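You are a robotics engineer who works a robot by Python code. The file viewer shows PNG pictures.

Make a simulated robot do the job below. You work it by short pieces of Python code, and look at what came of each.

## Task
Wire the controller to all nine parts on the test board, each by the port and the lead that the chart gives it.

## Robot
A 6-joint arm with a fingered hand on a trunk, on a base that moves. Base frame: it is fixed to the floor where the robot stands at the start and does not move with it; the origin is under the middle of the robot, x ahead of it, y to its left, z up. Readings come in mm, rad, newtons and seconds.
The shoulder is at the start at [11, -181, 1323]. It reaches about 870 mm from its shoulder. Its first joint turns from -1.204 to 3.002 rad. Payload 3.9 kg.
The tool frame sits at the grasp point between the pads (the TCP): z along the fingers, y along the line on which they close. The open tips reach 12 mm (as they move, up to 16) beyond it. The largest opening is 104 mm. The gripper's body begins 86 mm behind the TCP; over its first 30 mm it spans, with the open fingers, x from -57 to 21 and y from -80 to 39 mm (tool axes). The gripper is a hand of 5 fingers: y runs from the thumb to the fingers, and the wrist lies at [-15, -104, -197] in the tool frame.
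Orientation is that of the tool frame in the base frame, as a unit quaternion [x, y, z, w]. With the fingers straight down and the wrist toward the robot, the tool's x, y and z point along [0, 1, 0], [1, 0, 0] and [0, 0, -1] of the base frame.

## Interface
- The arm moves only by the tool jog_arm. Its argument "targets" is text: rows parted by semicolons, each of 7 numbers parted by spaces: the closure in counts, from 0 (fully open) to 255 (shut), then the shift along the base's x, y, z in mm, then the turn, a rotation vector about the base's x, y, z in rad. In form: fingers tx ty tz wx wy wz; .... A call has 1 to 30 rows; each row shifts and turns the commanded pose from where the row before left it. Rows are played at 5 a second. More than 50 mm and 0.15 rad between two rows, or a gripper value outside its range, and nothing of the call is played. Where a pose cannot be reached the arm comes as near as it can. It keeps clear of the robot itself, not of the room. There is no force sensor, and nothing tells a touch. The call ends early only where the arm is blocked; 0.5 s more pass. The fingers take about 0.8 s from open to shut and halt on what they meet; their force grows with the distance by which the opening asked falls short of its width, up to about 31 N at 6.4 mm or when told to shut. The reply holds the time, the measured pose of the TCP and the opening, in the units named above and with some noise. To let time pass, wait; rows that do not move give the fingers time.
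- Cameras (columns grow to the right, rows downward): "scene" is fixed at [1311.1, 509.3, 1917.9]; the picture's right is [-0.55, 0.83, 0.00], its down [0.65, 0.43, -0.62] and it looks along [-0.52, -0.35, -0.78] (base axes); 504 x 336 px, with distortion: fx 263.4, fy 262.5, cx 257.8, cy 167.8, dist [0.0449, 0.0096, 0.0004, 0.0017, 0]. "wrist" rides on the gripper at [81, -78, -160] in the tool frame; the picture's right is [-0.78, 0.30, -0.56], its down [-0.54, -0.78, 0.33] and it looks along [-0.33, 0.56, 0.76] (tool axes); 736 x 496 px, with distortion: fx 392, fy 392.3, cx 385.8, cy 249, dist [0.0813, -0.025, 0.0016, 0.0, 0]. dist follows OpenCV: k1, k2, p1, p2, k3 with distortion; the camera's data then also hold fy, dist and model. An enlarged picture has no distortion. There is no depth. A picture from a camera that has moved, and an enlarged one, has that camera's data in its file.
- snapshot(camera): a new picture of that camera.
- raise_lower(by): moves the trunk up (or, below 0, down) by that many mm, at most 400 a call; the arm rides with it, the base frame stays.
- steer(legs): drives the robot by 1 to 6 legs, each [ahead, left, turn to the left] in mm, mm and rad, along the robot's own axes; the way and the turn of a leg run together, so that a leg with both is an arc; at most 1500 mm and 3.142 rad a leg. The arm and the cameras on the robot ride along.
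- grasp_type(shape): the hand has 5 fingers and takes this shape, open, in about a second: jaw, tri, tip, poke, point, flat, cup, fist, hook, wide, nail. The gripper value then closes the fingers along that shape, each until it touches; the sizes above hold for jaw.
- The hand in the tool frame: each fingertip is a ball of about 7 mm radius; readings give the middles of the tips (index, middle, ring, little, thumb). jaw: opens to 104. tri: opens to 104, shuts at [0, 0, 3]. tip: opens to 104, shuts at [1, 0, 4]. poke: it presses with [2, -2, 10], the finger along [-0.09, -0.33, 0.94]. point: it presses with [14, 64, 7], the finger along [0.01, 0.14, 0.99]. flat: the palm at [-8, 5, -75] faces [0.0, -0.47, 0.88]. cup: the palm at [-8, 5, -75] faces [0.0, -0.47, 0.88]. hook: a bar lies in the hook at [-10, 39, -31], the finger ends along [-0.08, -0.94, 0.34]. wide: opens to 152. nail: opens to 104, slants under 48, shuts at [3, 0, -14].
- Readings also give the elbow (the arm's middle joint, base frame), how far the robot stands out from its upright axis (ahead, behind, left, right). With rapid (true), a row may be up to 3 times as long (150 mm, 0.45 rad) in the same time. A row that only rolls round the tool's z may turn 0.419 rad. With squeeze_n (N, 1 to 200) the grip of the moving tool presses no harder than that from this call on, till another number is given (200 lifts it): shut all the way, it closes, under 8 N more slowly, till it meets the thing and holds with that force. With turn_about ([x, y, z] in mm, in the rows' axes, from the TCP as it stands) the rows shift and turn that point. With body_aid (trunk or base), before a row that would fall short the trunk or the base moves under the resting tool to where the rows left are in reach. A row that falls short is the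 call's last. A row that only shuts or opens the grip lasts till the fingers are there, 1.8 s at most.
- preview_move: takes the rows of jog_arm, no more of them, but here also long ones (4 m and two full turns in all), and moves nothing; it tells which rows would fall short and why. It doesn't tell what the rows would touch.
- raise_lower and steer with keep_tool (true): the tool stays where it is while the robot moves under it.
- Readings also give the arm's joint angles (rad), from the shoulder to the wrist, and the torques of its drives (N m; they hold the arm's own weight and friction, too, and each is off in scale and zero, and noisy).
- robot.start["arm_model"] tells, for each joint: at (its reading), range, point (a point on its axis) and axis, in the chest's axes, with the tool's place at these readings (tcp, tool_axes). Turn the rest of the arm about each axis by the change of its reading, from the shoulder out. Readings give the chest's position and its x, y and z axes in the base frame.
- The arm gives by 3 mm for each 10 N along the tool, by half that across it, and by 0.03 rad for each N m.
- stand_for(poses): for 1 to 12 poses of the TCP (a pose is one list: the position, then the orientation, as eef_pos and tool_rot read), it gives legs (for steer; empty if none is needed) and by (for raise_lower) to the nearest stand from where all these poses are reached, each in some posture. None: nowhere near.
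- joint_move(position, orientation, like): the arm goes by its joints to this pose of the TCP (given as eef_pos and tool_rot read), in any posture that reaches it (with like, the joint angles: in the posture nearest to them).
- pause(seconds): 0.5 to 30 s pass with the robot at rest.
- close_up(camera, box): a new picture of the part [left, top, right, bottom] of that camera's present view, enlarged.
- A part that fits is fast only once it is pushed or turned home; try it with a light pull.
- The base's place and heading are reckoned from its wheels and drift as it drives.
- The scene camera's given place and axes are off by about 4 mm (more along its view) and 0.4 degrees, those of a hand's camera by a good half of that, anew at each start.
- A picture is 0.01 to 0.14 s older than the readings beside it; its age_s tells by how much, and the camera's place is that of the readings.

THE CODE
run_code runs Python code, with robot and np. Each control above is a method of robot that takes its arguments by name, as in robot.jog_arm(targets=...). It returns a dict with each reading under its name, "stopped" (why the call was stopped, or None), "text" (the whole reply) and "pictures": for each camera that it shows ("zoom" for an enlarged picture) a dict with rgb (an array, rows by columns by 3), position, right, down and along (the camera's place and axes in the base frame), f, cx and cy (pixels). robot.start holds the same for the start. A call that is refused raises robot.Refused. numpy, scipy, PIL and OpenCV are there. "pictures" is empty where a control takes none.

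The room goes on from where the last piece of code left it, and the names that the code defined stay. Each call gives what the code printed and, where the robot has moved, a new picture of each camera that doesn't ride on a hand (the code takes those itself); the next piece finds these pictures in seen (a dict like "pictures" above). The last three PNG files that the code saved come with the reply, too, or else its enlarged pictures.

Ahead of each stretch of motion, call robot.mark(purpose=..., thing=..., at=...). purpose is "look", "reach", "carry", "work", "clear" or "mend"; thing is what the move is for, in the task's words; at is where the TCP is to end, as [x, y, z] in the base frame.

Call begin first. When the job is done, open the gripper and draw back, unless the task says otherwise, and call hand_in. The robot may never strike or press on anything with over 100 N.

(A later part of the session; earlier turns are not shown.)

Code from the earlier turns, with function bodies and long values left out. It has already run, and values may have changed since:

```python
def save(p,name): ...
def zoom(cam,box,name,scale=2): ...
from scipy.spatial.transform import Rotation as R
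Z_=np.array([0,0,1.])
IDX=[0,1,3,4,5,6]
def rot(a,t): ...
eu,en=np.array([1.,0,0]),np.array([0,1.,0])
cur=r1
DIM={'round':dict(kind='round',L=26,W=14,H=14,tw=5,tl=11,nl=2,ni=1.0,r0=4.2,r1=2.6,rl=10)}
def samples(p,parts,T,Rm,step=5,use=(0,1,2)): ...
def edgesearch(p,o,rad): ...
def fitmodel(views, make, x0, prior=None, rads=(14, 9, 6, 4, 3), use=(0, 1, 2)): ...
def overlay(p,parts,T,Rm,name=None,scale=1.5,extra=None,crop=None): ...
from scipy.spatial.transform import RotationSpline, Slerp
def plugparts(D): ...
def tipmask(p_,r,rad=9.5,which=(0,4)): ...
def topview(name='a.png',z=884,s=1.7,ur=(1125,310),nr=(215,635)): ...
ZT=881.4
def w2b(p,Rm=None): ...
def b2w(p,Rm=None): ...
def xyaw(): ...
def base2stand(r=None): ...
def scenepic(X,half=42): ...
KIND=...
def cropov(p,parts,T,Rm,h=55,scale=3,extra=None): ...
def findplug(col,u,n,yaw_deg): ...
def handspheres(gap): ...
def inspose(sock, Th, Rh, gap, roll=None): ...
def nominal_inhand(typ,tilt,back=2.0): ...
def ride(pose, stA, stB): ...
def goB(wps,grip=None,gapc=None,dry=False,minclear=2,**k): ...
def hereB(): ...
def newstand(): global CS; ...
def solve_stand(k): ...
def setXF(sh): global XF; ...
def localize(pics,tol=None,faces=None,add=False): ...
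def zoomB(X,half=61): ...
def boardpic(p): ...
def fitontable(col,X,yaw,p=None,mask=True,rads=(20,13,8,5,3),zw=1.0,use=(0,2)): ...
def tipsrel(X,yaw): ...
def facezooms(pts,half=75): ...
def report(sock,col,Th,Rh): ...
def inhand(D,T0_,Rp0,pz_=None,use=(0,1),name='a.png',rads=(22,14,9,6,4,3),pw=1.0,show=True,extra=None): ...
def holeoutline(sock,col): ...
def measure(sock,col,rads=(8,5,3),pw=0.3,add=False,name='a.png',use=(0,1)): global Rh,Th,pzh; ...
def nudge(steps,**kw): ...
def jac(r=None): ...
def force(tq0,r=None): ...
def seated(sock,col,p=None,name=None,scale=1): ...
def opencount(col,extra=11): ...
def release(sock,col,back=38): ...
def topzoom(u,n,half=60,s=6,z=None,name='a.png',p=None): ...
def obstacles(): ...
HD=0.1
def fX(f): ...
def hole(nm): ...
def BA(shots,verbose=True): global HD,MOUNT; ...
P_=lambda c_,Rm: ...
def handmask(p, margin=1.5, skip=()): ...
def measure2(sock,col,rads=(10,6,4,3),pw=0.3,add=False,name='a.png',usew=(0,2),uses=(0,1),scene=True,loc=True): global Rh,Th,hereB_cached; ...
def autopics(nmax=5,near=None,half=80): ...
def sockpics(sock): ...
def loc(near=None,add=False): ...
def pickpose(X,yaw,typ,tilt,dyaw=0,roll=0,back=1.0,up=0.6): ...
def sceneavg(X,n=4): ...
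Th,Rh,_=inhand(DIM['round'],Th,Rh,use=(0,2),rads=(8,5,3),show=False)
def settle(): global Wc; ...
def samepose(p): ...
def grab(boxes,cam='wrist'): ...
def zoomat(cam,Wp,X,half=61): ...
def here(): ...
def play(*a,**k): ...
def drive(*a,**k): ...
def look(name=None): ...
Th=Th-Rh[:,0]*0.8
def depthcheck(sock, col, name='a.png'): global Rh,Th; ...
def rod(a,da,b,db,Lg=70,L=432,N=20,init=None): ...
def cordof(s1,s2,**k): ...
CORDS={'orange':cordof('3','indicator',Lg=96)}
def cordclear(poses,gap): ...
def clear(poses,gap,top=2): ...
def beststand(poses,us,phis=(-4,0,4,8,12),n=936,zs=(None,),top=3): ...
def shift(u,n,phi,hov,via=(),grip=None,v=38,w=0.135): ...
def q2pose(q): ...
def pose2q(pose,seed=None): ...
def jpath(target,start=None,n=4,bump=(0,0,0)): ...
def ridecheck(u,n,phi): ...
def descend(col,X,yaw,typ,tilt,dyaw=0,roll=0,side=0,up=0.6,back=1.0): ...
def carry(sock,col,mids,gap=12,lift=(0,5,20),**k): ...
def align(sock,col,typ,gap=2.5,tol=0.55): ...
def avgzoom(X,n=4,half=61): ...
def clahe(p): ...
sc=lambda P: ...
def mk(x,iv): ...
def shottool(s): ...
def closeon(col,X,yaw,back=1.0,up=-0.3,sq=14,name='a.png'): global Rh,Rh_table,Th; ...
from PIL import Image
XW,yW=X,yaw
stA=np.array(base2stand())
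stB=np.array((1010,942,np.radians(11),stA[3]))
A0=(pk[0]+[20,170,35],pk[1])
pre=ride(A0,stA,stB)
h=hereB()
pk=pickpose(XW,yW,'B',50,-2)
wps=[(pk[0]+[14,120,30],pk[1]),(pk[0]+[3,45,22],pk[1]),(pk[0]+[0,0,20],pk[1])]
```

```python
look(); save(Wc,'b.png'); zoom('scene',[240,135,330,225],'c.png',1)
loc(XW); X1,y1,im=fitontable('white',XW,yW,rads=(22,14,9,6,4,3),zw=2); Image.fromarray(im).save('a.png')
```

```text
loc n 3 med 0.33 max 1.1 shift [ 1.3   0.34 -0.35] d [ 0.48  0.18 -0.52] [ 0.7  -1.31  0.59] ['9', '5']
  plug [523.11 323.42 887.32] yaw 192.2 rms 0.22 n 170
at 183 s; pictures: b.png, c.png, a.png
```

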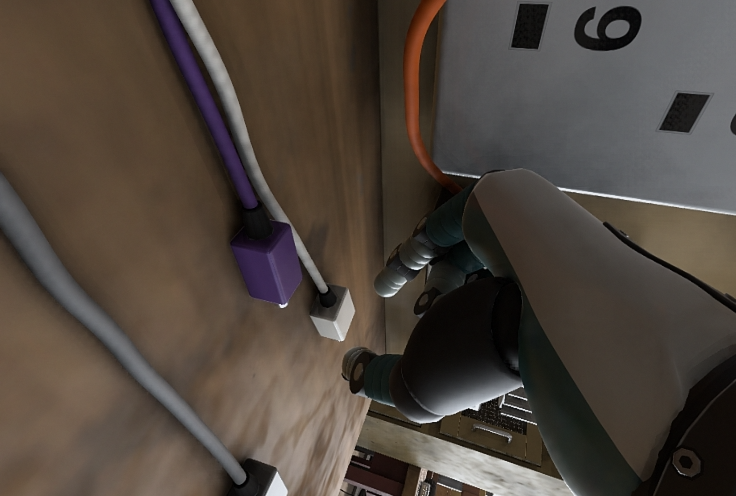

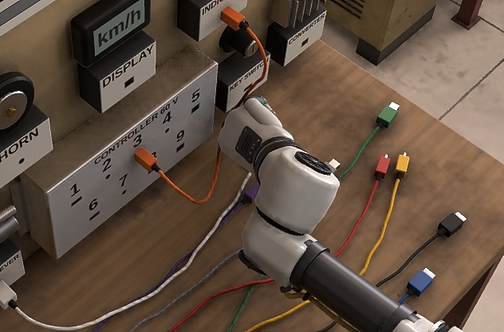

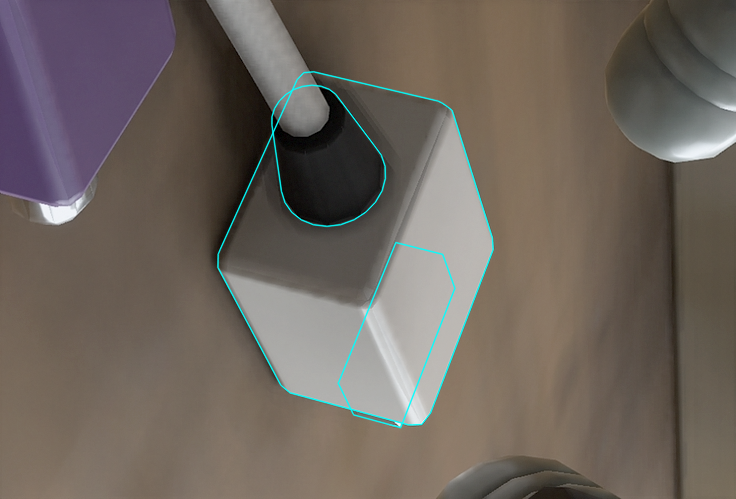

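```python
X1,y1=descend('white',X1,y1,'B',50,-1)
```

```text
loc n 3 med 0.34 max 1.3 shift [-0.13 -0.06  0.02] d [ 0.24  0.06 -0.5 ] [ 1.   -0.33  0.44] ['9', '5']
  plug [523.09 323.43 887.55] yaw 192.2 rms 0.21 n 170
2 rows margin 0.67 sv 60 step 0.04 qend [17, 27, 63, -22, -39, -3] [('table', 'idx', 8.0), ('ctrl', 'idx', 17.5), ('orange', -6, 'wr', [587, 422, 981])]
  err [1.16 0.67 0.26] [0.27 0.43 4.6 ] gap 26.7 t 184.1
  plug [523.84 324.03 887.68] yaw 192.6 rms 0.21 n 129
  tips in plug frame [-0.1  22.11  1.6 ] [ -0.82 -21.58   1.49]
at 184 s; pictures: scene, a.png
```

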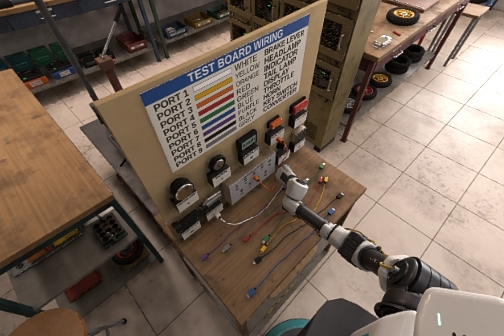

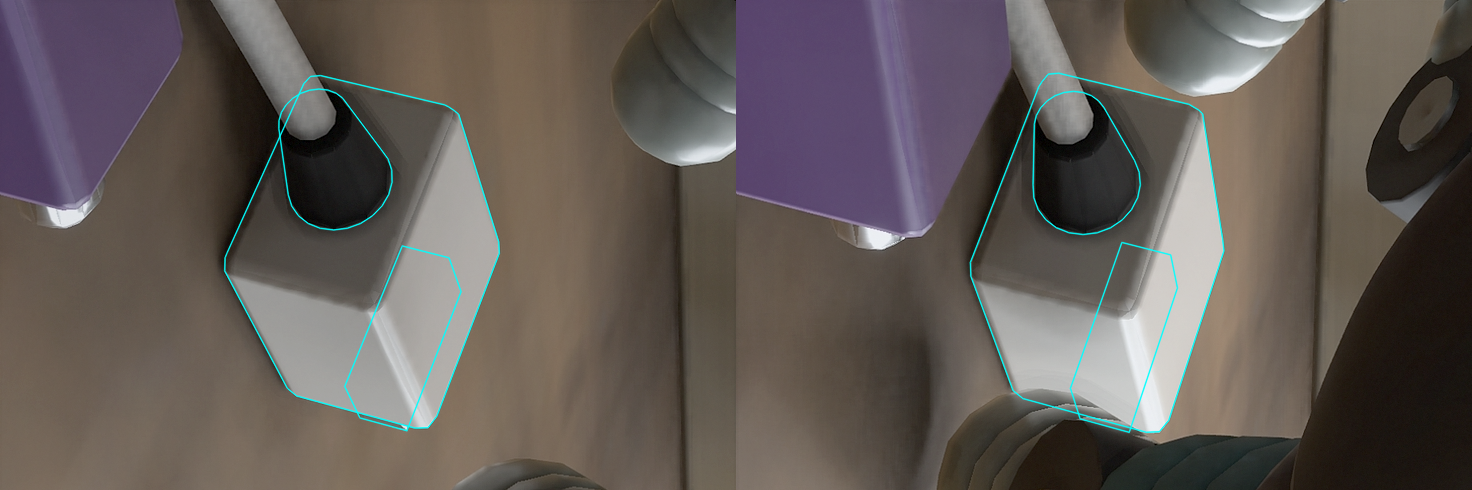

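```python
closeon('white',X1,y1,back=1.5)
p0,R0_=hereB()
mids=[(p0[0]+12,p0[1]+70,ZT+30,0.04),(p0[0]+70,p0[1]+150,ZT+50,0.12),(700,490,965,0.4),(800,420,1000,0.85),(812,350,1010,0.98)]
carry('1','white',mids,gap=7,dry=True,lift=(0,4,14))
```

```text
plug [523.41 322.51 886.59] yaw 192.4 rms 0.20 n 129
  tips in plug frame [-1.06 21.88  1.12] [ -2.48 -22.1    2.02]
   [0.9, 14.6, 5.2] [-0.2, -14.5, 3.7] 9.5
  in hand [0.18 0.6  5.24] axis [-0.64  0.01  0.77] rms 0.22 n 99 tips [-0.3  14.02 -0.33] [ -1.15 -15.1    1.07]
   up vector [ 0.   -0.01  1.  ]
19 rows margin 0.22 sv 44 step 0.20 qend [17, 31, 101, 59, -62, -89] [('table', 'idx', 13.0), ('ctrl', 'ring', 20.1), ('orange', -13, 'palm', [580, 420, 989])]
every row is in reach
at 185 s; pictures: scene, a.png
```

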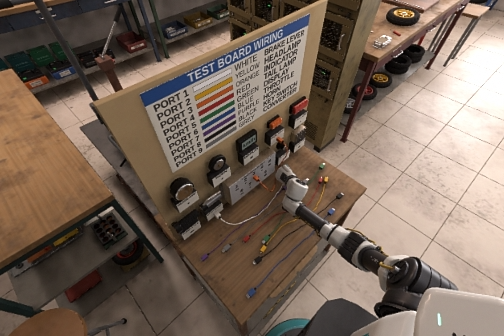

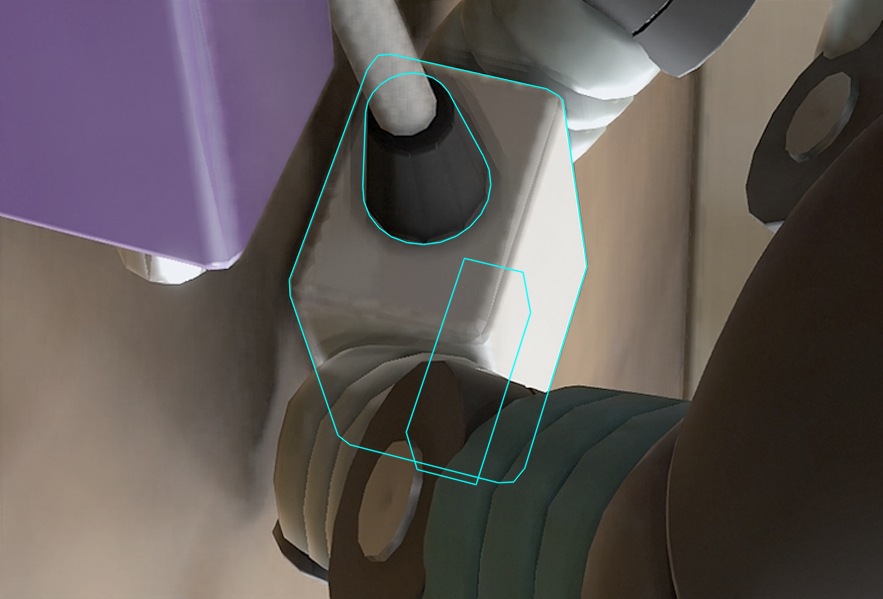

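```python
mids=[(p0[0]+12,p0[1]+70,ZT+42,0.04),(p0[0]+70,p0[1]+155,ZT+58,0.12),(700,495,968,0.4),(800,420,1000,0.85),(812,350,1010,0.98)]
carry('1','white',mids,gap=7,lift=(0,6,20))
e,a=measure2('1','white',usew=(0,2),scene=True)
zoom('scene',[190,140,330,250],'c.png',1)
```

```text
19 rows margin 0.21 sv 42 step 0.20 qend [17, 31, 101, 59, -62, -89] [('table', 'idx', 13.4), ('ctrl', 'ring', 19.8), ('orange', -10, 'palm', [575, 416, 998])]
  err [0.99 1.53 1.08] [-2.55 -0.64 -5.94] gap 9.2 t 189.9
   [0.9, 14.6, 5.2] [0.7, -14.5, 2.1]
  loc n 27 med 0.27 max 1.1 shift [-0.51 -1.01  0.46] d [-0.81  0.19  0.09] [-0.64  1.39 -0.26] ['throttle', '2', '6', '7']
  in hand [0.35 0.82 5.64] axis [-0.64  0.01  0.77] rms [(0.28, 98), (0.39, 15)] tips [-0.54 13.78  0.22] [ -3.11 -15.34   1.59]
  tip-hole (u,n,z) [0.48 7.35 0.95] angles about (u,n,z) deg [ 0.06  0.81 -0.5 ]
at 190 s; pictures: scene, a.png, c.png
```

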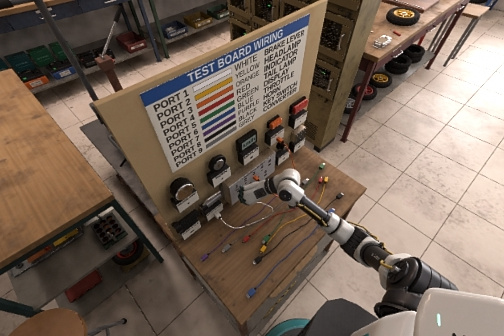

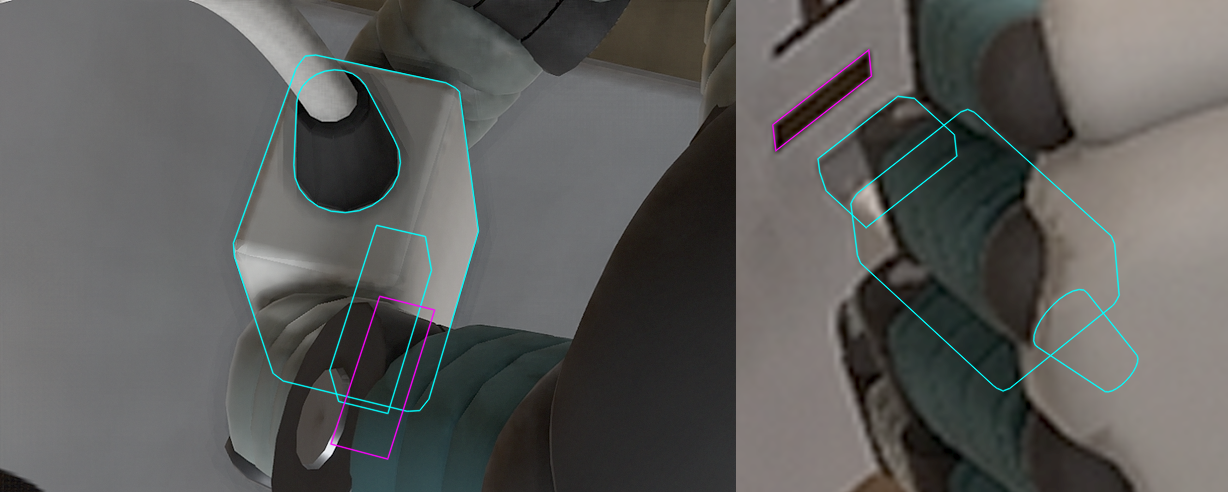

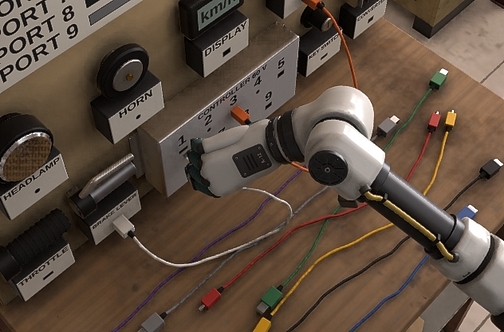

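```python
robot.mark(purpose='work',thing='white lead into port 1',at=b2w(inspose('1',Th,Rh,0)[0]).tolist())
nudge([(-0.35,-3.4,-0.7),(-0.1,-2.7,-0.25)])
e,a=measure2('1','white',rads=(6,4,3),usew=(0,2),scene=True)
```

```text
loc n 27 med 0.31 max 1.1 shift [ 0.68 -0.15  0.42] d [-0.07  0.01  0.51] [-1.31  0.16  0.71] ['throttle', '2', '6', '7']
  in hand [-0.31  1.62  7.12] axis [-0.65  0.01  0.76] rms [(0.34, 99), (0.29, 17)] tips [-1.77 12.59  0.4 ] [ -4.6  -16.15   1.98]
  tip-hole (u,n,z) [ 0.49 -0.86 -1.06] angles about (u,n,z) deg [-0.5   1.09 -0.74]
at 191 s; pictures: scene, a.png
```

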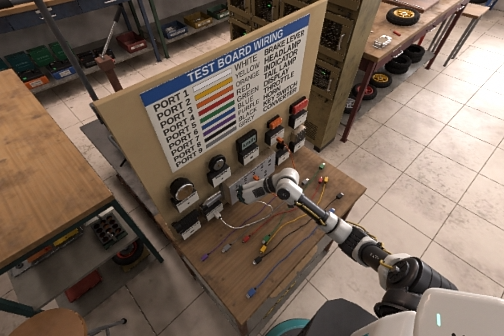

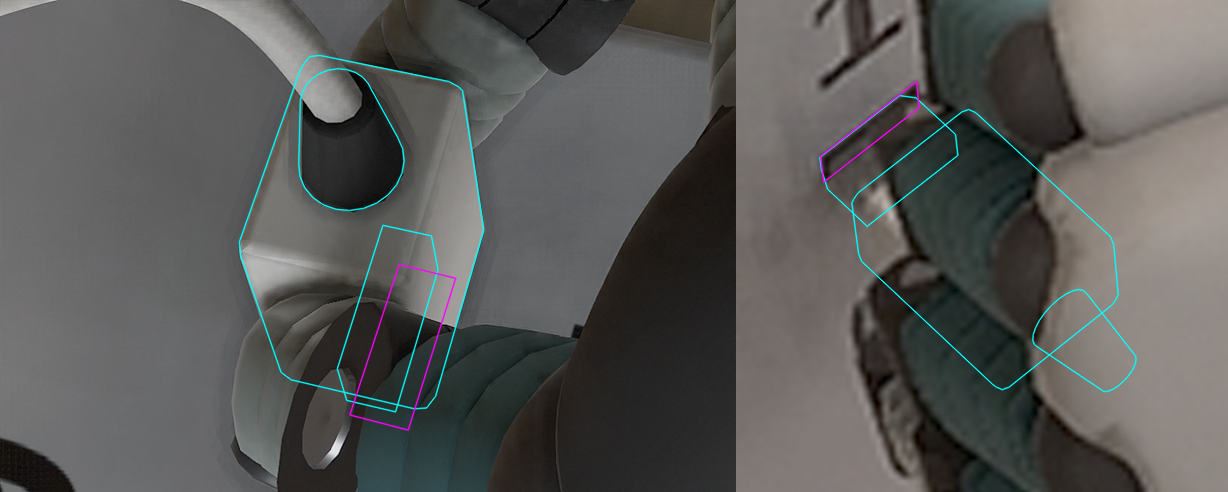

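```python
Th_s,Rh_s=Th.copy(),Rh.copy(); Th=np.array([0.25,0.7,5.4])
e,a=measure2('1','white',rads=(6,4,3),usew=(0,2),scene=False,name='b.png')
pt,Rt=hereB(); ps=scenepic(hole('1')+en*5); parts=plugparts(DIM['flat']); ho=[np.array([w2b(q) for q in holeoutline('1','white')])+en*HD]
ims=[cropov(ps,parts,pt+Rt@T_,Rt@R_,h=36,scale=9,extra=ho) for T_,R_ in ((Th,Rh),(Th_s,Rh_s))]
Image.fromarray(np.hstack(ims)).save('a.png')
```

```text
loc n 27 med 0.31 max 1.0 shift [-0.01 -0.   -0.  ] d [-0.06 -0.01  0.51] [-1.28  0.13  0.55] ['throttle', '2', '6', '7']
  in hand [0.53 0.65 5.34] axis [-0.64  0.01  0.77] rms [(0.23, 100)] tips [ 0.19 13.56 -0.08] [ -2.77 -15.18   1.45]
  tip-hole (u,n,z) [-0.37  1.06 -0.82] angles about (u,n,z) deg [ 0.13  1.12 -0.52]
at 191 s; pictures: b.png, a.png
```

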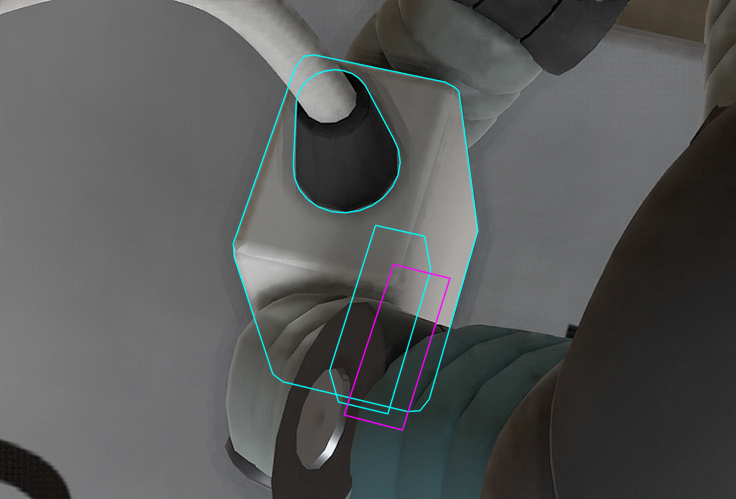

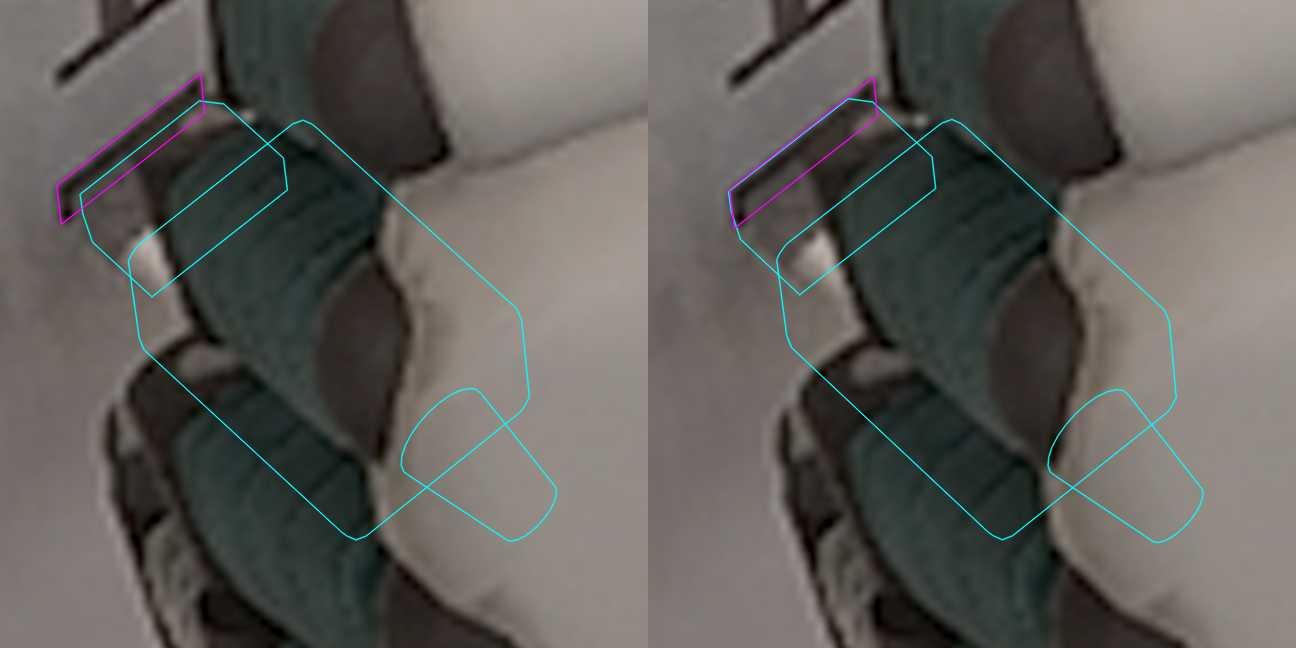

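```python
tq0=np.array(cur['joint torques'])
nudge([(0.35,-0.7,0.7),(0,-2,0),(-0.1,-2.5,-0.1)])
print(force(tq0)); e,a=measure2('1','white',rads=(8,6,4,3),usew=(0,2),scene=False,name='b.png')
pt,Rt=hereB(); ps=scenepic(hole('1')+en*5); Image.fromarray(cropov(ps,parts,pt+Rt@Th,Rt@Rh,h=36,scale=9,extra=ho)).save('a.png')
```

```text
(array([ 0.24, -3.7 , -0.77]), array([-0.11, -0.66,  0.14, -0.05, -0.02, -0.07]))
  loc n 27 med 0.28 max 1.2 shift [ 0.48 -0.8  -1.15] d [ 0.35 -0.67 -0.64] [-0.68  1.    0.22] ['throttle', '2', '6', '7']
  in hand [0.97 0.69 5.03] axis [-0.63  0.01  0.77] rms [(0.15, 101)] tips [ 0.68 13.51  0.03] [ -2.23 -15.23   1.62]
  tip-hole (u,n,z) [-0.   -1.42  0.16] angles about (u,n,z) deg [ 0.68  0.96 -0.63]
at 192 s; pictures: scene, b.png, a.png
```

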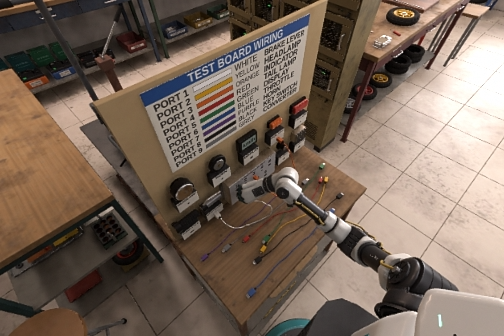

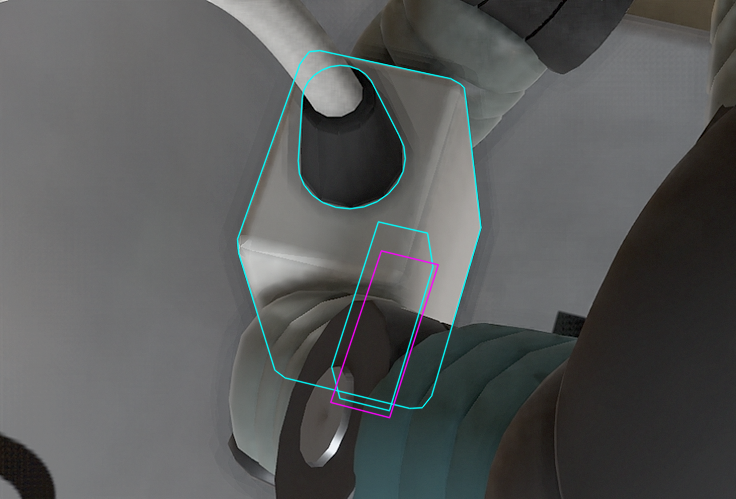

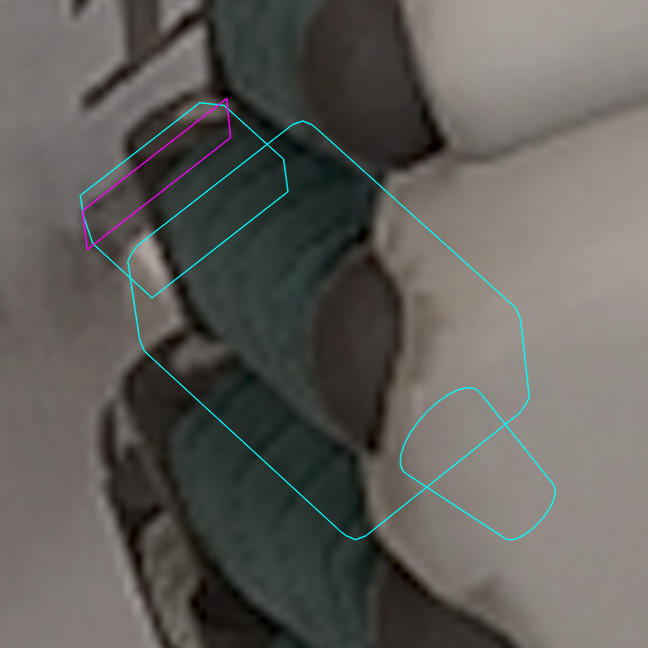

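```python
nudge([(-0.15,-3,-0.2),(-0.15,-3,-0.2),(-0.1,-3,-0.2)])
print(force(tq0)); g,l=depthcheck('1','white')
```

```text
(array([ -0.33, -10.27,  -1.7 ]), array([ 0.51, -1.51,  0.17, -0.11, -0.06, -0.01]))
  loc n 27 med 0.35 max 1.2 shift [-0.1   1.19  1.16] d [0.2  0.45 0.51] [-0.96 -0.54 -0.63] ['throttle', '2', '6', '7']
  gap to face 2.36 off [-0.01  0.1 ] lean deg [-0.84 -1.37 -2.47] rms 0.18 tips [ 1.16 13.34 -0.02] [  0.14 -14.68   1.66]
at 193 s; pictures: scene, a.png
```

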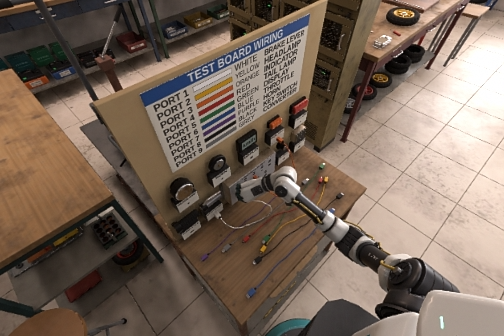

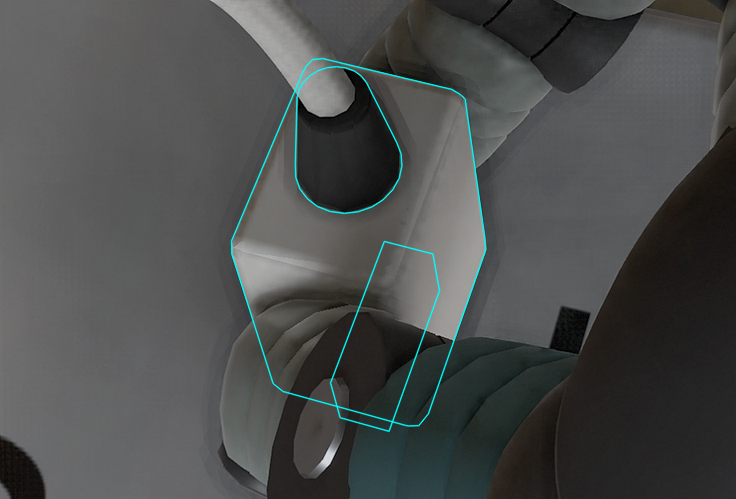

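```python
nudge([(-0.6,-3.3,0.1),(-0.2,-3.2,0)])
print(force(tq0)); g,l=depthcheck('1','white')
```

```text
(array([ -1.01, -17.61,  -0.55]), array([ 0.68, -0.94,  0.04, -0.07, -0.05,  0.01]))
  loc n 28 med 0.32 max 2.2 shift [-0.45 -0.51 -0.35] d [-0.24 -0.04  0.17] [-1.15 -0.04 -0.44] ['throttle', '2', '6', '7']
  gap to face 0.19 off [-0.06  0.11] lean deg [ 0.41 -1.34  0.1 ] rms 0.19 tips [ 2.58 13.16  0.36] [ -0.61 -15.58   2.24]
at 194 s; pictures: scene, a.png
```

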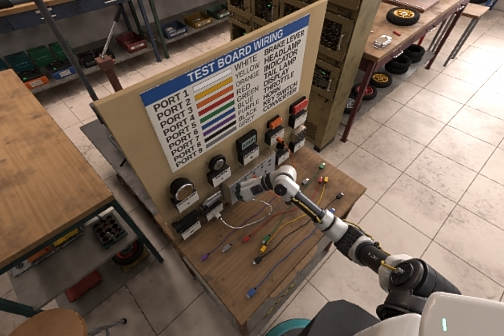

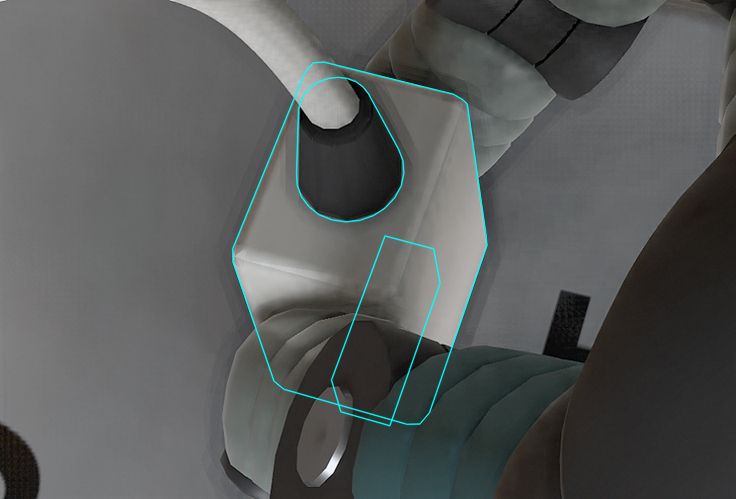

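```python
nudge([(0,8,0)])
p0,R0_=release('1','white')
goB([(p0+[0,14,20],R0_),(p0+[0,60,45],R0_)],minclear=-8)
CORDS['white']=cordof('brake','1')
loc(hole('1')); im=seated('1','white',name='a.png'); seated('1','white',p=scenepic(hole('1')+en*13),name='c.png')
topview('b.png'); print(CORDS['white'][::3].round())
```

```text
4 rows margin 0.49 sv 67 step 0.12 qend [10, 39, 116, 60, -61, -77] [('plug1', 'idx', 2.3), ('rel1', 'idx', 7.8)]
  err [ 1.66 -0.45  1.46] [ 0.21  2.76 -0.7 ] gap 29.2 t 197.0
  loc n 28 med 0.25 max 1.0 shift [-0.32 -0.39 -0.3 ] d [-0.45 -0.39 -0.13] [-1.6  -0.96 -0.49] ['throttle', '6', '2', '7']
  seated? 1 white offset [-0.27  0.63  0.15] deg [-0.26 -0.44 -0.11] rms 0.16 n 132
  seated? 1 white offset [-0.14  1.26  0.02] deg [-0.06 -0.79 -0.15] rms 0.18 n 14
[[928. 298. 942.]
 [932. 358. 919.]
 [921. 413. 890.]
 [871. 449. 881.]
 [815. 434. 899.]
 [798. 393. 944.]
 [807. 349. 992.]]
at 197 s; pictures: scene, a.png, c.png, b.png
```

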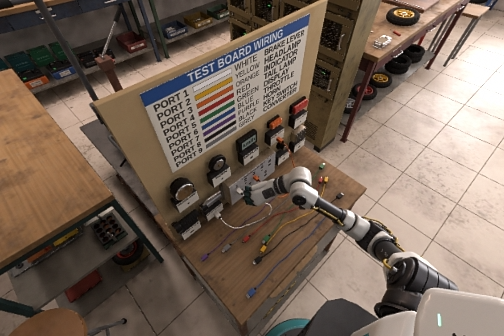

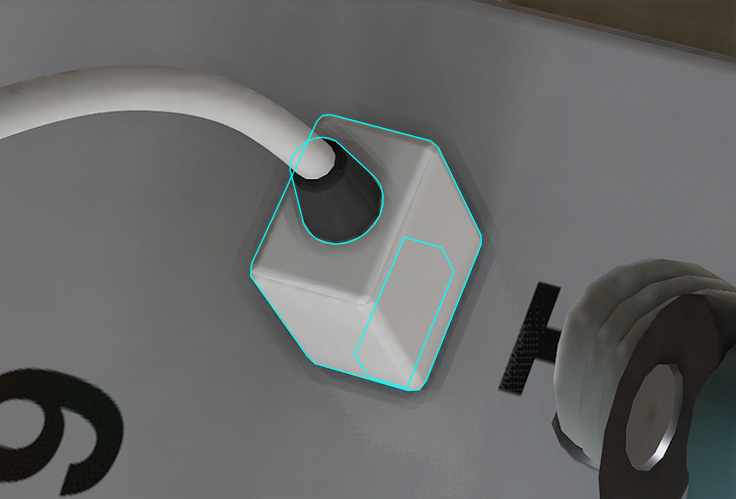

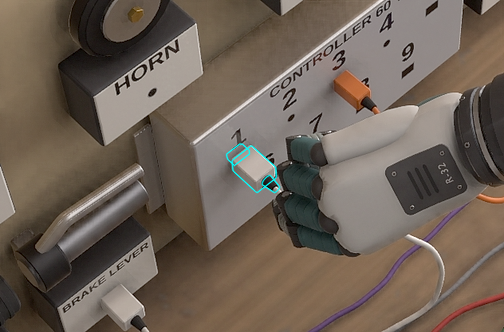

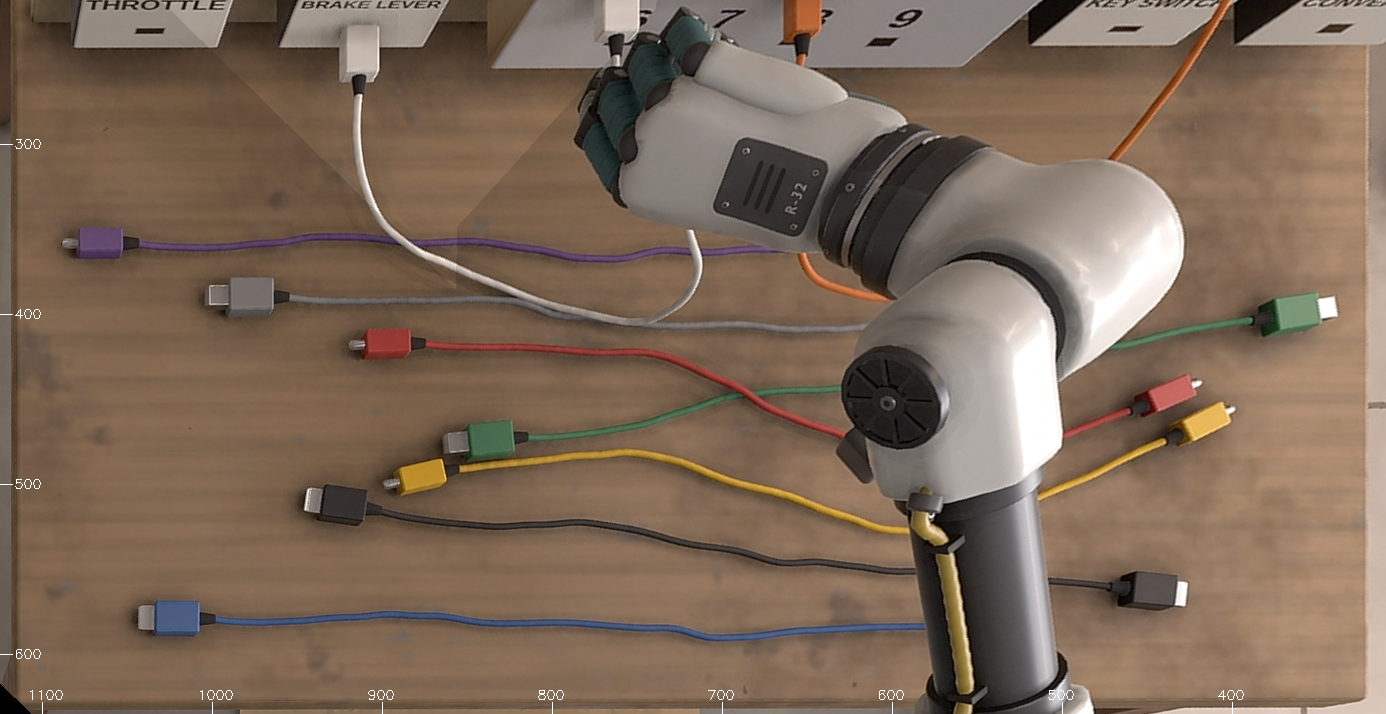

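```python
XP,yP=np.array([591,357,ZT+7]),np.radians(180)
for tilt in (44,48,50):
    pk=pickpose(XP,yP,'B',tilt,0); Thn,Rhn=nominal_inhand('B',tilt,1.5); ip=inspose('7',Thn,Rhn,0)
    print(tilt,clear([pk],25),'| ins',clear([ip],11),clear([ip],25))
pk=pickpose(XP,yP,'B',49,0); h=hereB(); sl=Slerp([0,1],R.from_matrix([h[1],pk[1]]))
wps=[(np.array([795,430,1050.]),sl(0.12).as_matrix()),(np.array([715,505,990.]),sl(0.6).as_matrix()),(np.array([625,505,935.]),sl(0.95).as_matrix())]
goB(wps,grip=opencount('purple'),dry=True)
goB(wps+[(pk[0]+[5,70,24],pk[1]),(pk[0]+[0,0,20],pk[1])],grip=opencount('purple'),dry=True)
look(); save(Wc,'a.png'); zoom('scene',[190,140,330,250],'c.png',1)
```

```text
44 [('table', 'idx', 9.8), ('ctrl', 'idx', 40.0), ('orange', -4, 'palm', [685, 398, 963])] | ins [('plug3', 'ring', 7.3), ('ctrl', 'th', 7.6), ('orange', -8, 'th', [713, 341, 1001])] [('plug3', 'ring', 7.3), ('ctrl', 'th', 7.6), ('orange', -8, 'th', [713, 341, 1001])]
48 [('table', 'idx', 9.0), ('ctrl', 'idx', 40.0), ('orange', -12, 'palm', [685, 398, 963])] | ins [('ctrl', 'idx', 7.6), ('rel3', 'ring', 9.0), ('orange', -9, 'th', [712, 351, 997])] [('ctrl', 'idx', 7.6), ('rel3', 'ring', 9.0), ('orange', -10, 'th', [712, 351, 997])]
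50 [('table', 'idx', 8.5), ('ctrl', 'idx', 40.0), ('orange', -16, 'palm', [685, 398, 963])] | ins [('ctrl', 'idx', 7.6), ('rel3', 'ring', 9.1), ('orange', -11, 'th', [712, 351, 997])] [('ctrl', 'idx', 7.6), ('rel3', 'ring', 9.1), ('orange', -12, 'th', [712, 351, 997])]
15 rows margin 0.10 sv 31 step 0.23 qend [-15, 21, 113, -32, -69, 5] [('table', 'idx', 51.5), ('rel1', 'idx', 56.1)]
every row is in reach
19 rows margin 0.10 sv 31 step 0.23 qend [15, 19, 76, -33, -59, 4] [('table', 'idx', 28.7), ('ctrl', 'idx', 40.0), ('orange', -9, 'th', [660, 414, 954])]
every row is in reach
at 197 s; pictures: scene, a.png, c.png
```

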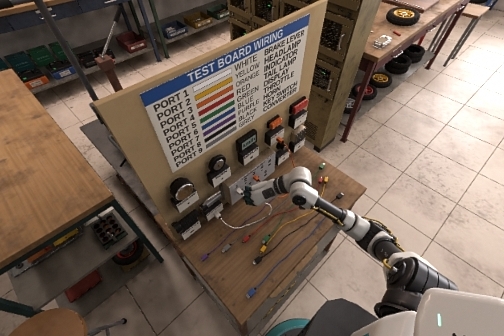

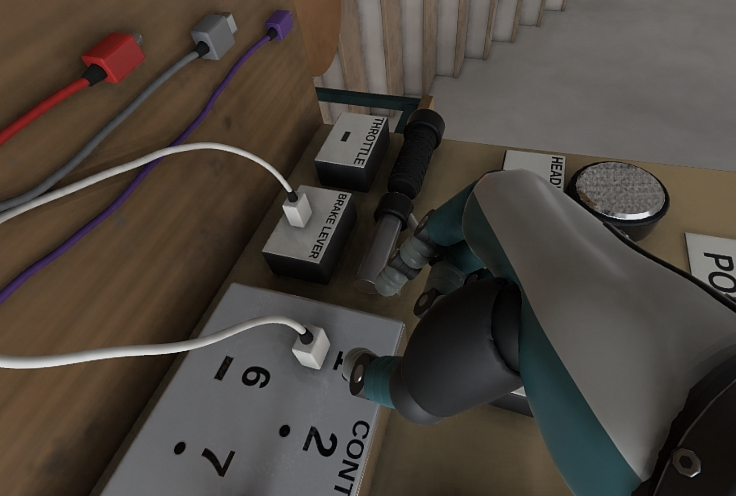

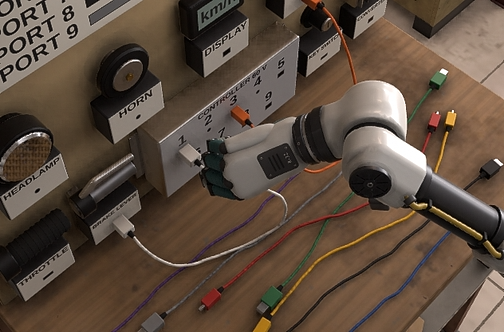

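```python
for mids in ([(800,410,1035,0.1),(745,470,975,0.5),(650,480,925,0.92)],[(805,405,1030,0.05),(750,470,965,0.35),(650,480,925,0.85)],[(805,405,1030,0.2),(760,470,970,0.7),(660,480,925,1)]):
    wps=[(np.array(m[:3],float),sl(m[3]).as_matrix()) for m in mids]
    goB(wps+[(pk[0]+[8,65,22],pk[1]),(pk[0]+[0,0,20],pk[1])],grip=opencount('purple'),dry=True)
Image.new('RGB',(8,8)).save('t.png')
```

```text
18 rows margin 0.20 sv 51 step 0.20 qend [15, 19, 76, -33, -59, 4] [('table', 'idx', 28.7), ('ctrl', 'idx', 40.0), ('orange', -10, 'th', [660, 414, 954])]
every row is in reach
18 rows margin 0.25 sv 52 step 0.21 qend [15, 19, 76, -33, -59, 4] [('table', 'idx', 28.7), ('ctrl', 'idx', 40.0), ('orange', -10, 'th', [660, 414, 954])]
every row is in reach
19 rows margin -0.06 sv 59 step 0.20 qend [15, 19, 76, -33, -59, 4] [('table', 'idx', 28.7), ('ctrl', 'idx', 40.0), ('orange', -10, 'th', [660, 414, 954])]
would fall short: row 9, 10, 11 (row 9: the arm would meet the robot's body; short by 10.0 mm and 0.087 rad; another posture of the arm reaches the last pose; with body_aid the robot looks for a place from which the rows are in reach)
at 197 s; pictures: scene, t.png
```

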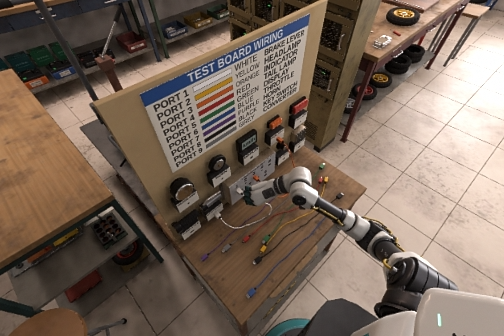

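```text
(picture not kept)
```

```python
mids=[(805,405,1030,0.05),(750,472,968,0.35),(650,482,927,0.85)]
wps=[(np.array(m[:3],float),sl(m[3]).as_matrix()) for m in mids]
robot.mark(purpose='reach',thing='purple lead',at=b2w(pk[0]).tolist())
goB(wps+[(pk[0]+[8,65,24],pk[1]),(pk[0]+[0,0,20],pk[1])],grip=opencount('purple'))
look(); save(Wc,'b.png'); zoom('scene',[220,135,330,235],'c.png',1)
loc(XP); X1,y1,im=fitontable('purple',XP,yP,rads=(30,22,14,9,6,4,3),zw=2); Image.fromarray(im).save('a.png')
```

```text
18 rows margin 0.24 sv 51 step 0.21 qend [15, 19, 76, -33, -59, 4] [('table', 'idx', 28.7), ('ctrl', 'idx', 40.0), ('orange', -9, 'th', [660, 414, 954])]
  err [-1.17 -1.21 -0.21] [-0.34 -2.27 -7.05] gap 24.0 t 200.9
  loc n 3 med 0.15 max 0.3 shift [-1.06  2.19 -0.22] d [-0.48 -0.04 -0.24] [ 0.48  0.44 -0.21] ['8', '5']
  plug [592.18 358.86 887.77] yaw 181.3 rms 0.32 n 163
at 201 s; pictures: scene, b.png, c.png, a.png
```

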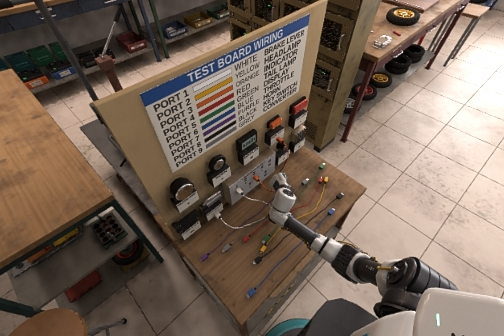

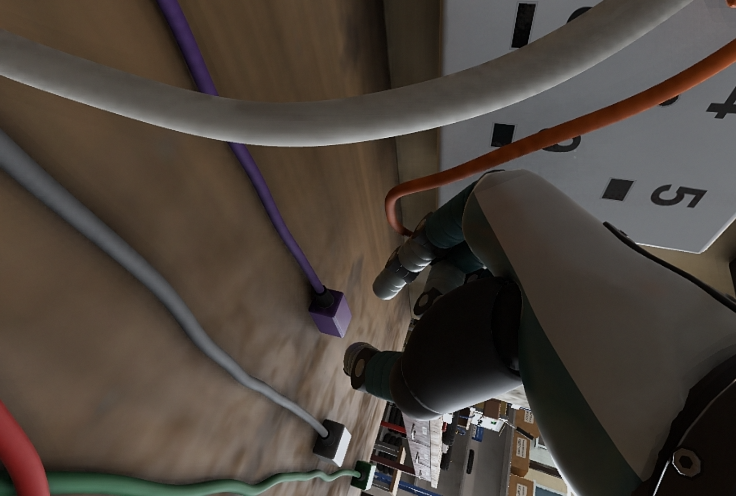

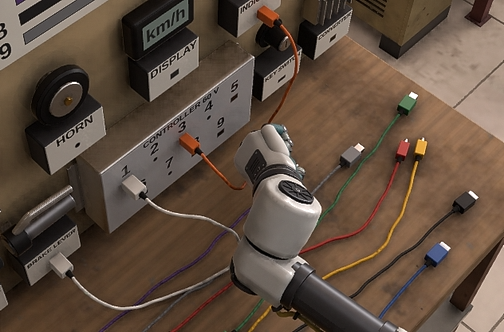

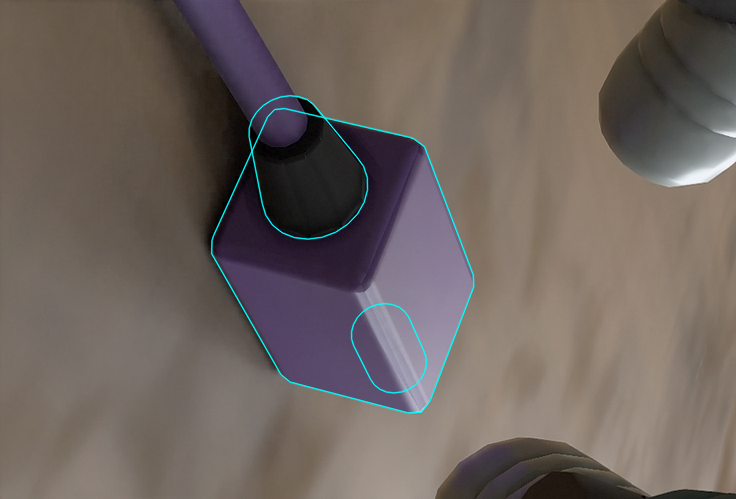

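```python
def descend2(col,X1,y1,typ,tilt,dyaw=0,roll=0,side=0,up=-0.2,back=1.5):
    pk=pickpose(X1+rot(Z_,y1)[:,1]*side,y1,typ,tilt,dyaw,roll,back=back,up=up)
    goB([(pk[0]+[0,0,9],pk[1]),pk],v=14)
    X1,y1,im=fitontable(col,X1,y1,rads=(16,10,6,4,3),zw=0.5); tipsrel(X1,y1); Image.fromarray(im).save('b.png'); return X1,y1
X1,y1=descend2('purple',X1,y1,'B',49)
```

```text
4 rows margin 0.49 sv 77 step 0.03 qend [14, 18, 73, -35, -55, 6] [('table', 'idx', 7.3), ('ctrl', 'idx', 41.0), ('orange', -14, 'palm', [685, 398, 963])]
  err [1.55 1.96 0.07] [-3.8   4.04  7.27] gap 23.4 t 202.2
  plug [594.54 360.93 888.26] yaw 181.2 rms 0.54 n 107
  tips in plug frame [ 0.45 21.82  0.2 ] [  0.02 -19.28   0.98]
at 202 s; pictures: scene, b.png
```

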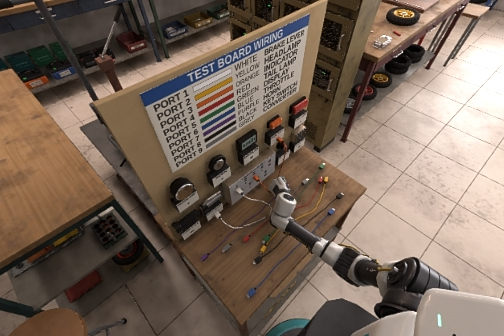

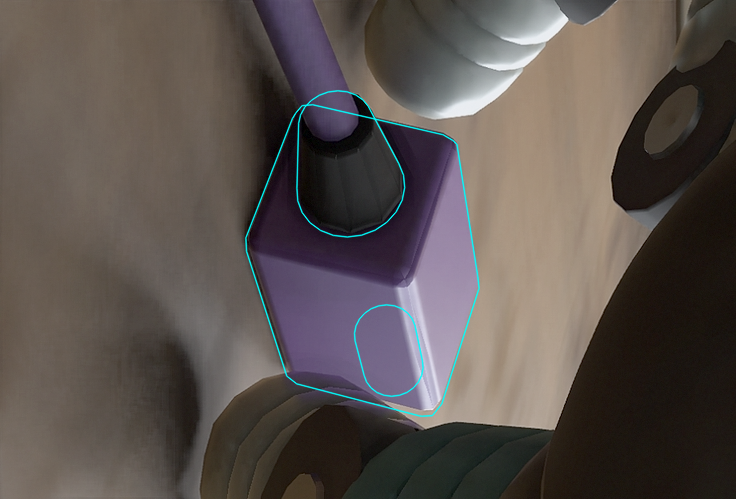

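```python
def bestfit(col,X,yaw,zw=0.5):
    p=avgzoom(X,2); p['mask']=tipmask(p,cur,rad=11); q=boardpic(p); D=DIM[KIND[col]]; parts=plugparts(D); v=X-q['position']; v/=np.linalg.norm(v); best=None
    def mk(x,iv): return parts,x[:3],rot(Z_,x[3])
    for s in (0,2,-2):
        for rads in ((16,10,6,4,3),(6,4,3)):
            x,e,n=fitmodel([q],mk,np.r_[X+v*s,yaw],lambda x:np.r_[(x[2]-ZT-D['H']/2)*zw],use=(0,2),rads=rads)
            sc=edgesearch(q,samples(q,*mk(x,0),use=(0,2)),1.5)[1].mean()-0.3*e
            if best is None or sc>best[0]: best=(sc,x,e)
    x=best[1]; print('  plug',x[:3],'yaw %.1f rms %.2f'%(np.degrees(x[3]),best[2])); tipsrel(x[:3],x[3]); overlay(q,*mk(x,0),scale=1,name='b.png'); return x[:3],x[3]
X1,y1=bestfit('purple',X1,y1)
closeon('purple',X1,y1,back=1.5)
```

```text
plug [593.56 360.38 887.95] yaw 182.3 rms 0.50
  tips in plug frame [-0.14 21.3   0.51] [ -1.35 -19.8    1.29]
  plug [592.82 359.71 886.8 ] yaw 182.6 rms 0.51 n 102
  tips in plug frame [-1.76 18.65  0.07] [ -2.04 -20.26   1.9 ]
   [1.7, 12.6, 2.3] [-0.7, -10.5, 0.7] 20.4
  in hand [-0.83  1.56  5.04] axis [-0.65 -0.    0.76] rms 0.28 n 63 tips [-3.76 11.01  0.66] [ -3.35 -12.23   1.84]
   up vector [-0.   -0.07  1.  ]
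at 204 s; pictures: scene, b.png, a.png
```

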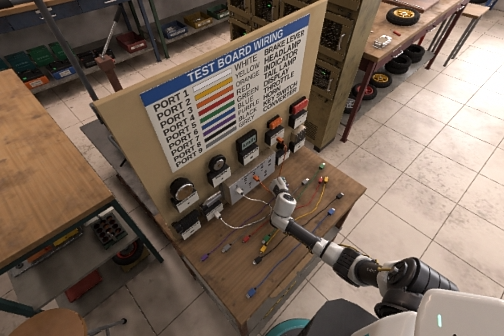

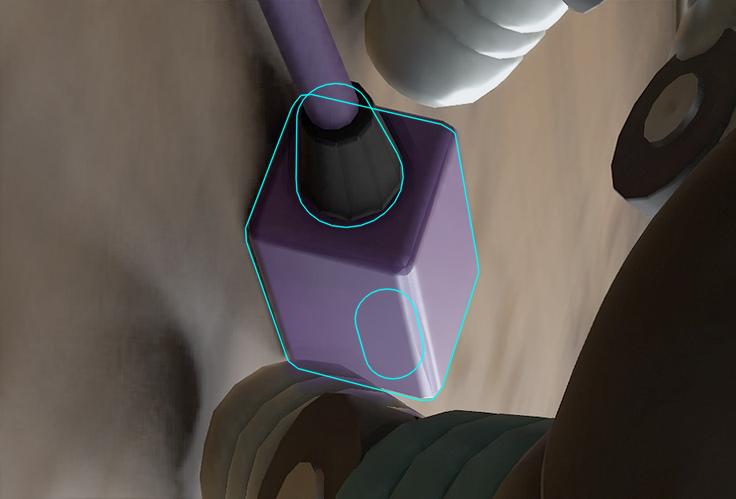

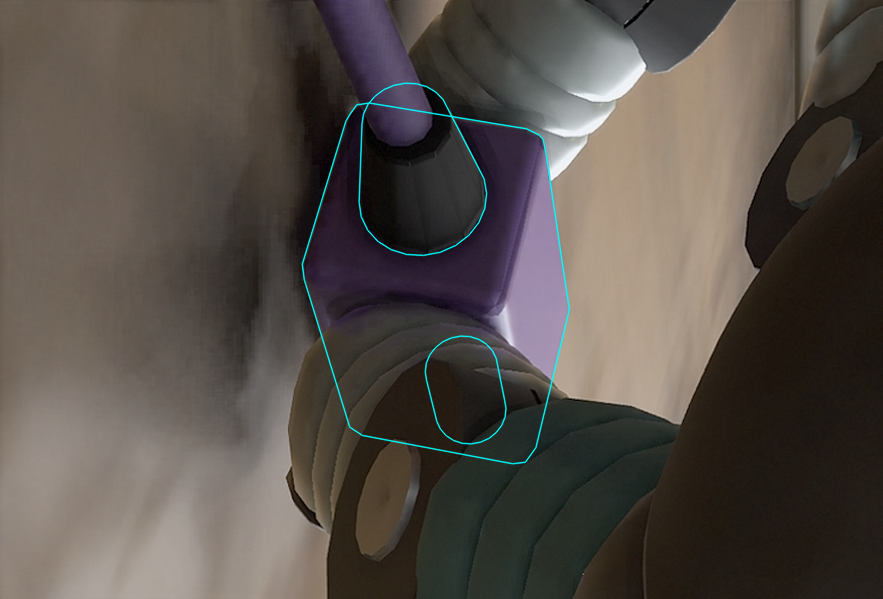

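```python
p0,R0_=hereB()
mids=[(p0[0]+12,p0[1]+65,ZT+40,0.04),(670,480,940,0.3),(732,445,952,0.8),(740,370,955,0.98)]
carry('7','purple',mids,gap=8,lift=(0,5,18),dry=True)
ip=inspose('7',Th,Rh,0); print(clear([ip],11,4), ip[0]); print(Rh)
Image.new('RGB',(8,8)).save('t.png')
```

```text
18 rows margin 0.38 sv 45 step 0.41 qend [15, 40, 87, 81, -54, -107] [('table', 'idx', 13.7), ('rel3', 'ring', 14.0), ('orange', -9, 'palm', [692, 391, 969])]
every row is in reach
[('rel3', 'ring', 2.7), ('plug3', 'ring', 6.5), ('ctrl', 'idx', 8.7), ('plug1', 'idx', 40.3), ('orange', -12, 'th', [712, 351, 997])] [737.85 291.37 955.01]
[[-0.65  0.05 -0.76]
 [-0.    1.    0.07]
 [ 0.76  0.05 -0.65]]
at 204 s; pictures: scene, t.png
```

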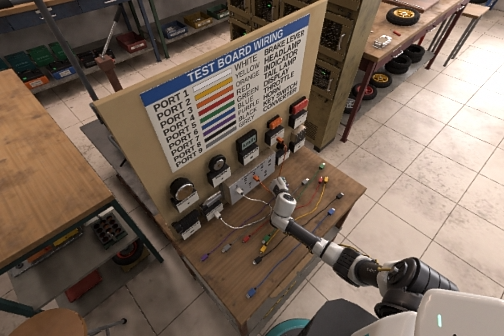

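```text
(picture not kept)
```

```python
ROLL=0.0
def inspose(sock,Th,Rh,gap,roll=None):
    Rp=rot(en,ROLL if roll is None else roll)@np.array([[0,1,0],[-1,0,0],[0,0,1.]])
    Rt=Rp@Rh.T; return hole(sock)+en*(13+gap)-Rt@Th,Rt
ROLL=np.radians(4.5); print(clear([inspose('7',Th,Rh,0)],11,3))
carry('7','purple',mids,gap=8,lift=(0,5,18),w=0.1)
e,a=measure2('7','purple',rads=(14,10,6,4,3),usew=(0,2),scene=False)
zoom('scene',[210,140,320,230],'c.png',1); save(Wc,'b.png')
```

```text
[('rel3', 'ring', 6.9), ('ctrl', 'idx', 8.7), ('plug3', 'ring', 9.1), ('orange', -13, 'th', [712, 351, 997])]
21 rows margin 0.36 sv 52 step 0.29 qend [15, 39, 89, 74, -56, -104] [('table', 'idx', 13.7), ('rel3', 'ring', 16.3), ('orange', -9, 'palm', [692, 391, 969])]
  err [ 1.51  0.65 -1.44] [-0.11  1.25 -1.44] gap 10.5 t 208.4
   [1.2, 13.6, 4.3] [-1.0, -11.1, 2.8]
  loc n 30 med 0.20 max 5.0 shift [ 1.56 -1.82  1.71] d [0.18 0.03 1.36] [ 0.55  3.1  -0.25] ['headlamp', 'throttle', '8']
  in hand [-1.63  1.31  7.99] axis [-0.65  0.03  0.76] rms [(0.19, 66)] tips [-4.33 12.36  1.01] [ -4.66 -12.45   2.17]
  tip-hole (u,n,z) [ 3.21  4.17 -1.67] angles about (u,n,z) deg [-0.05  4.03  1.53]
at 209 s; pictures: scene, a.png, c.png, b.png
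```

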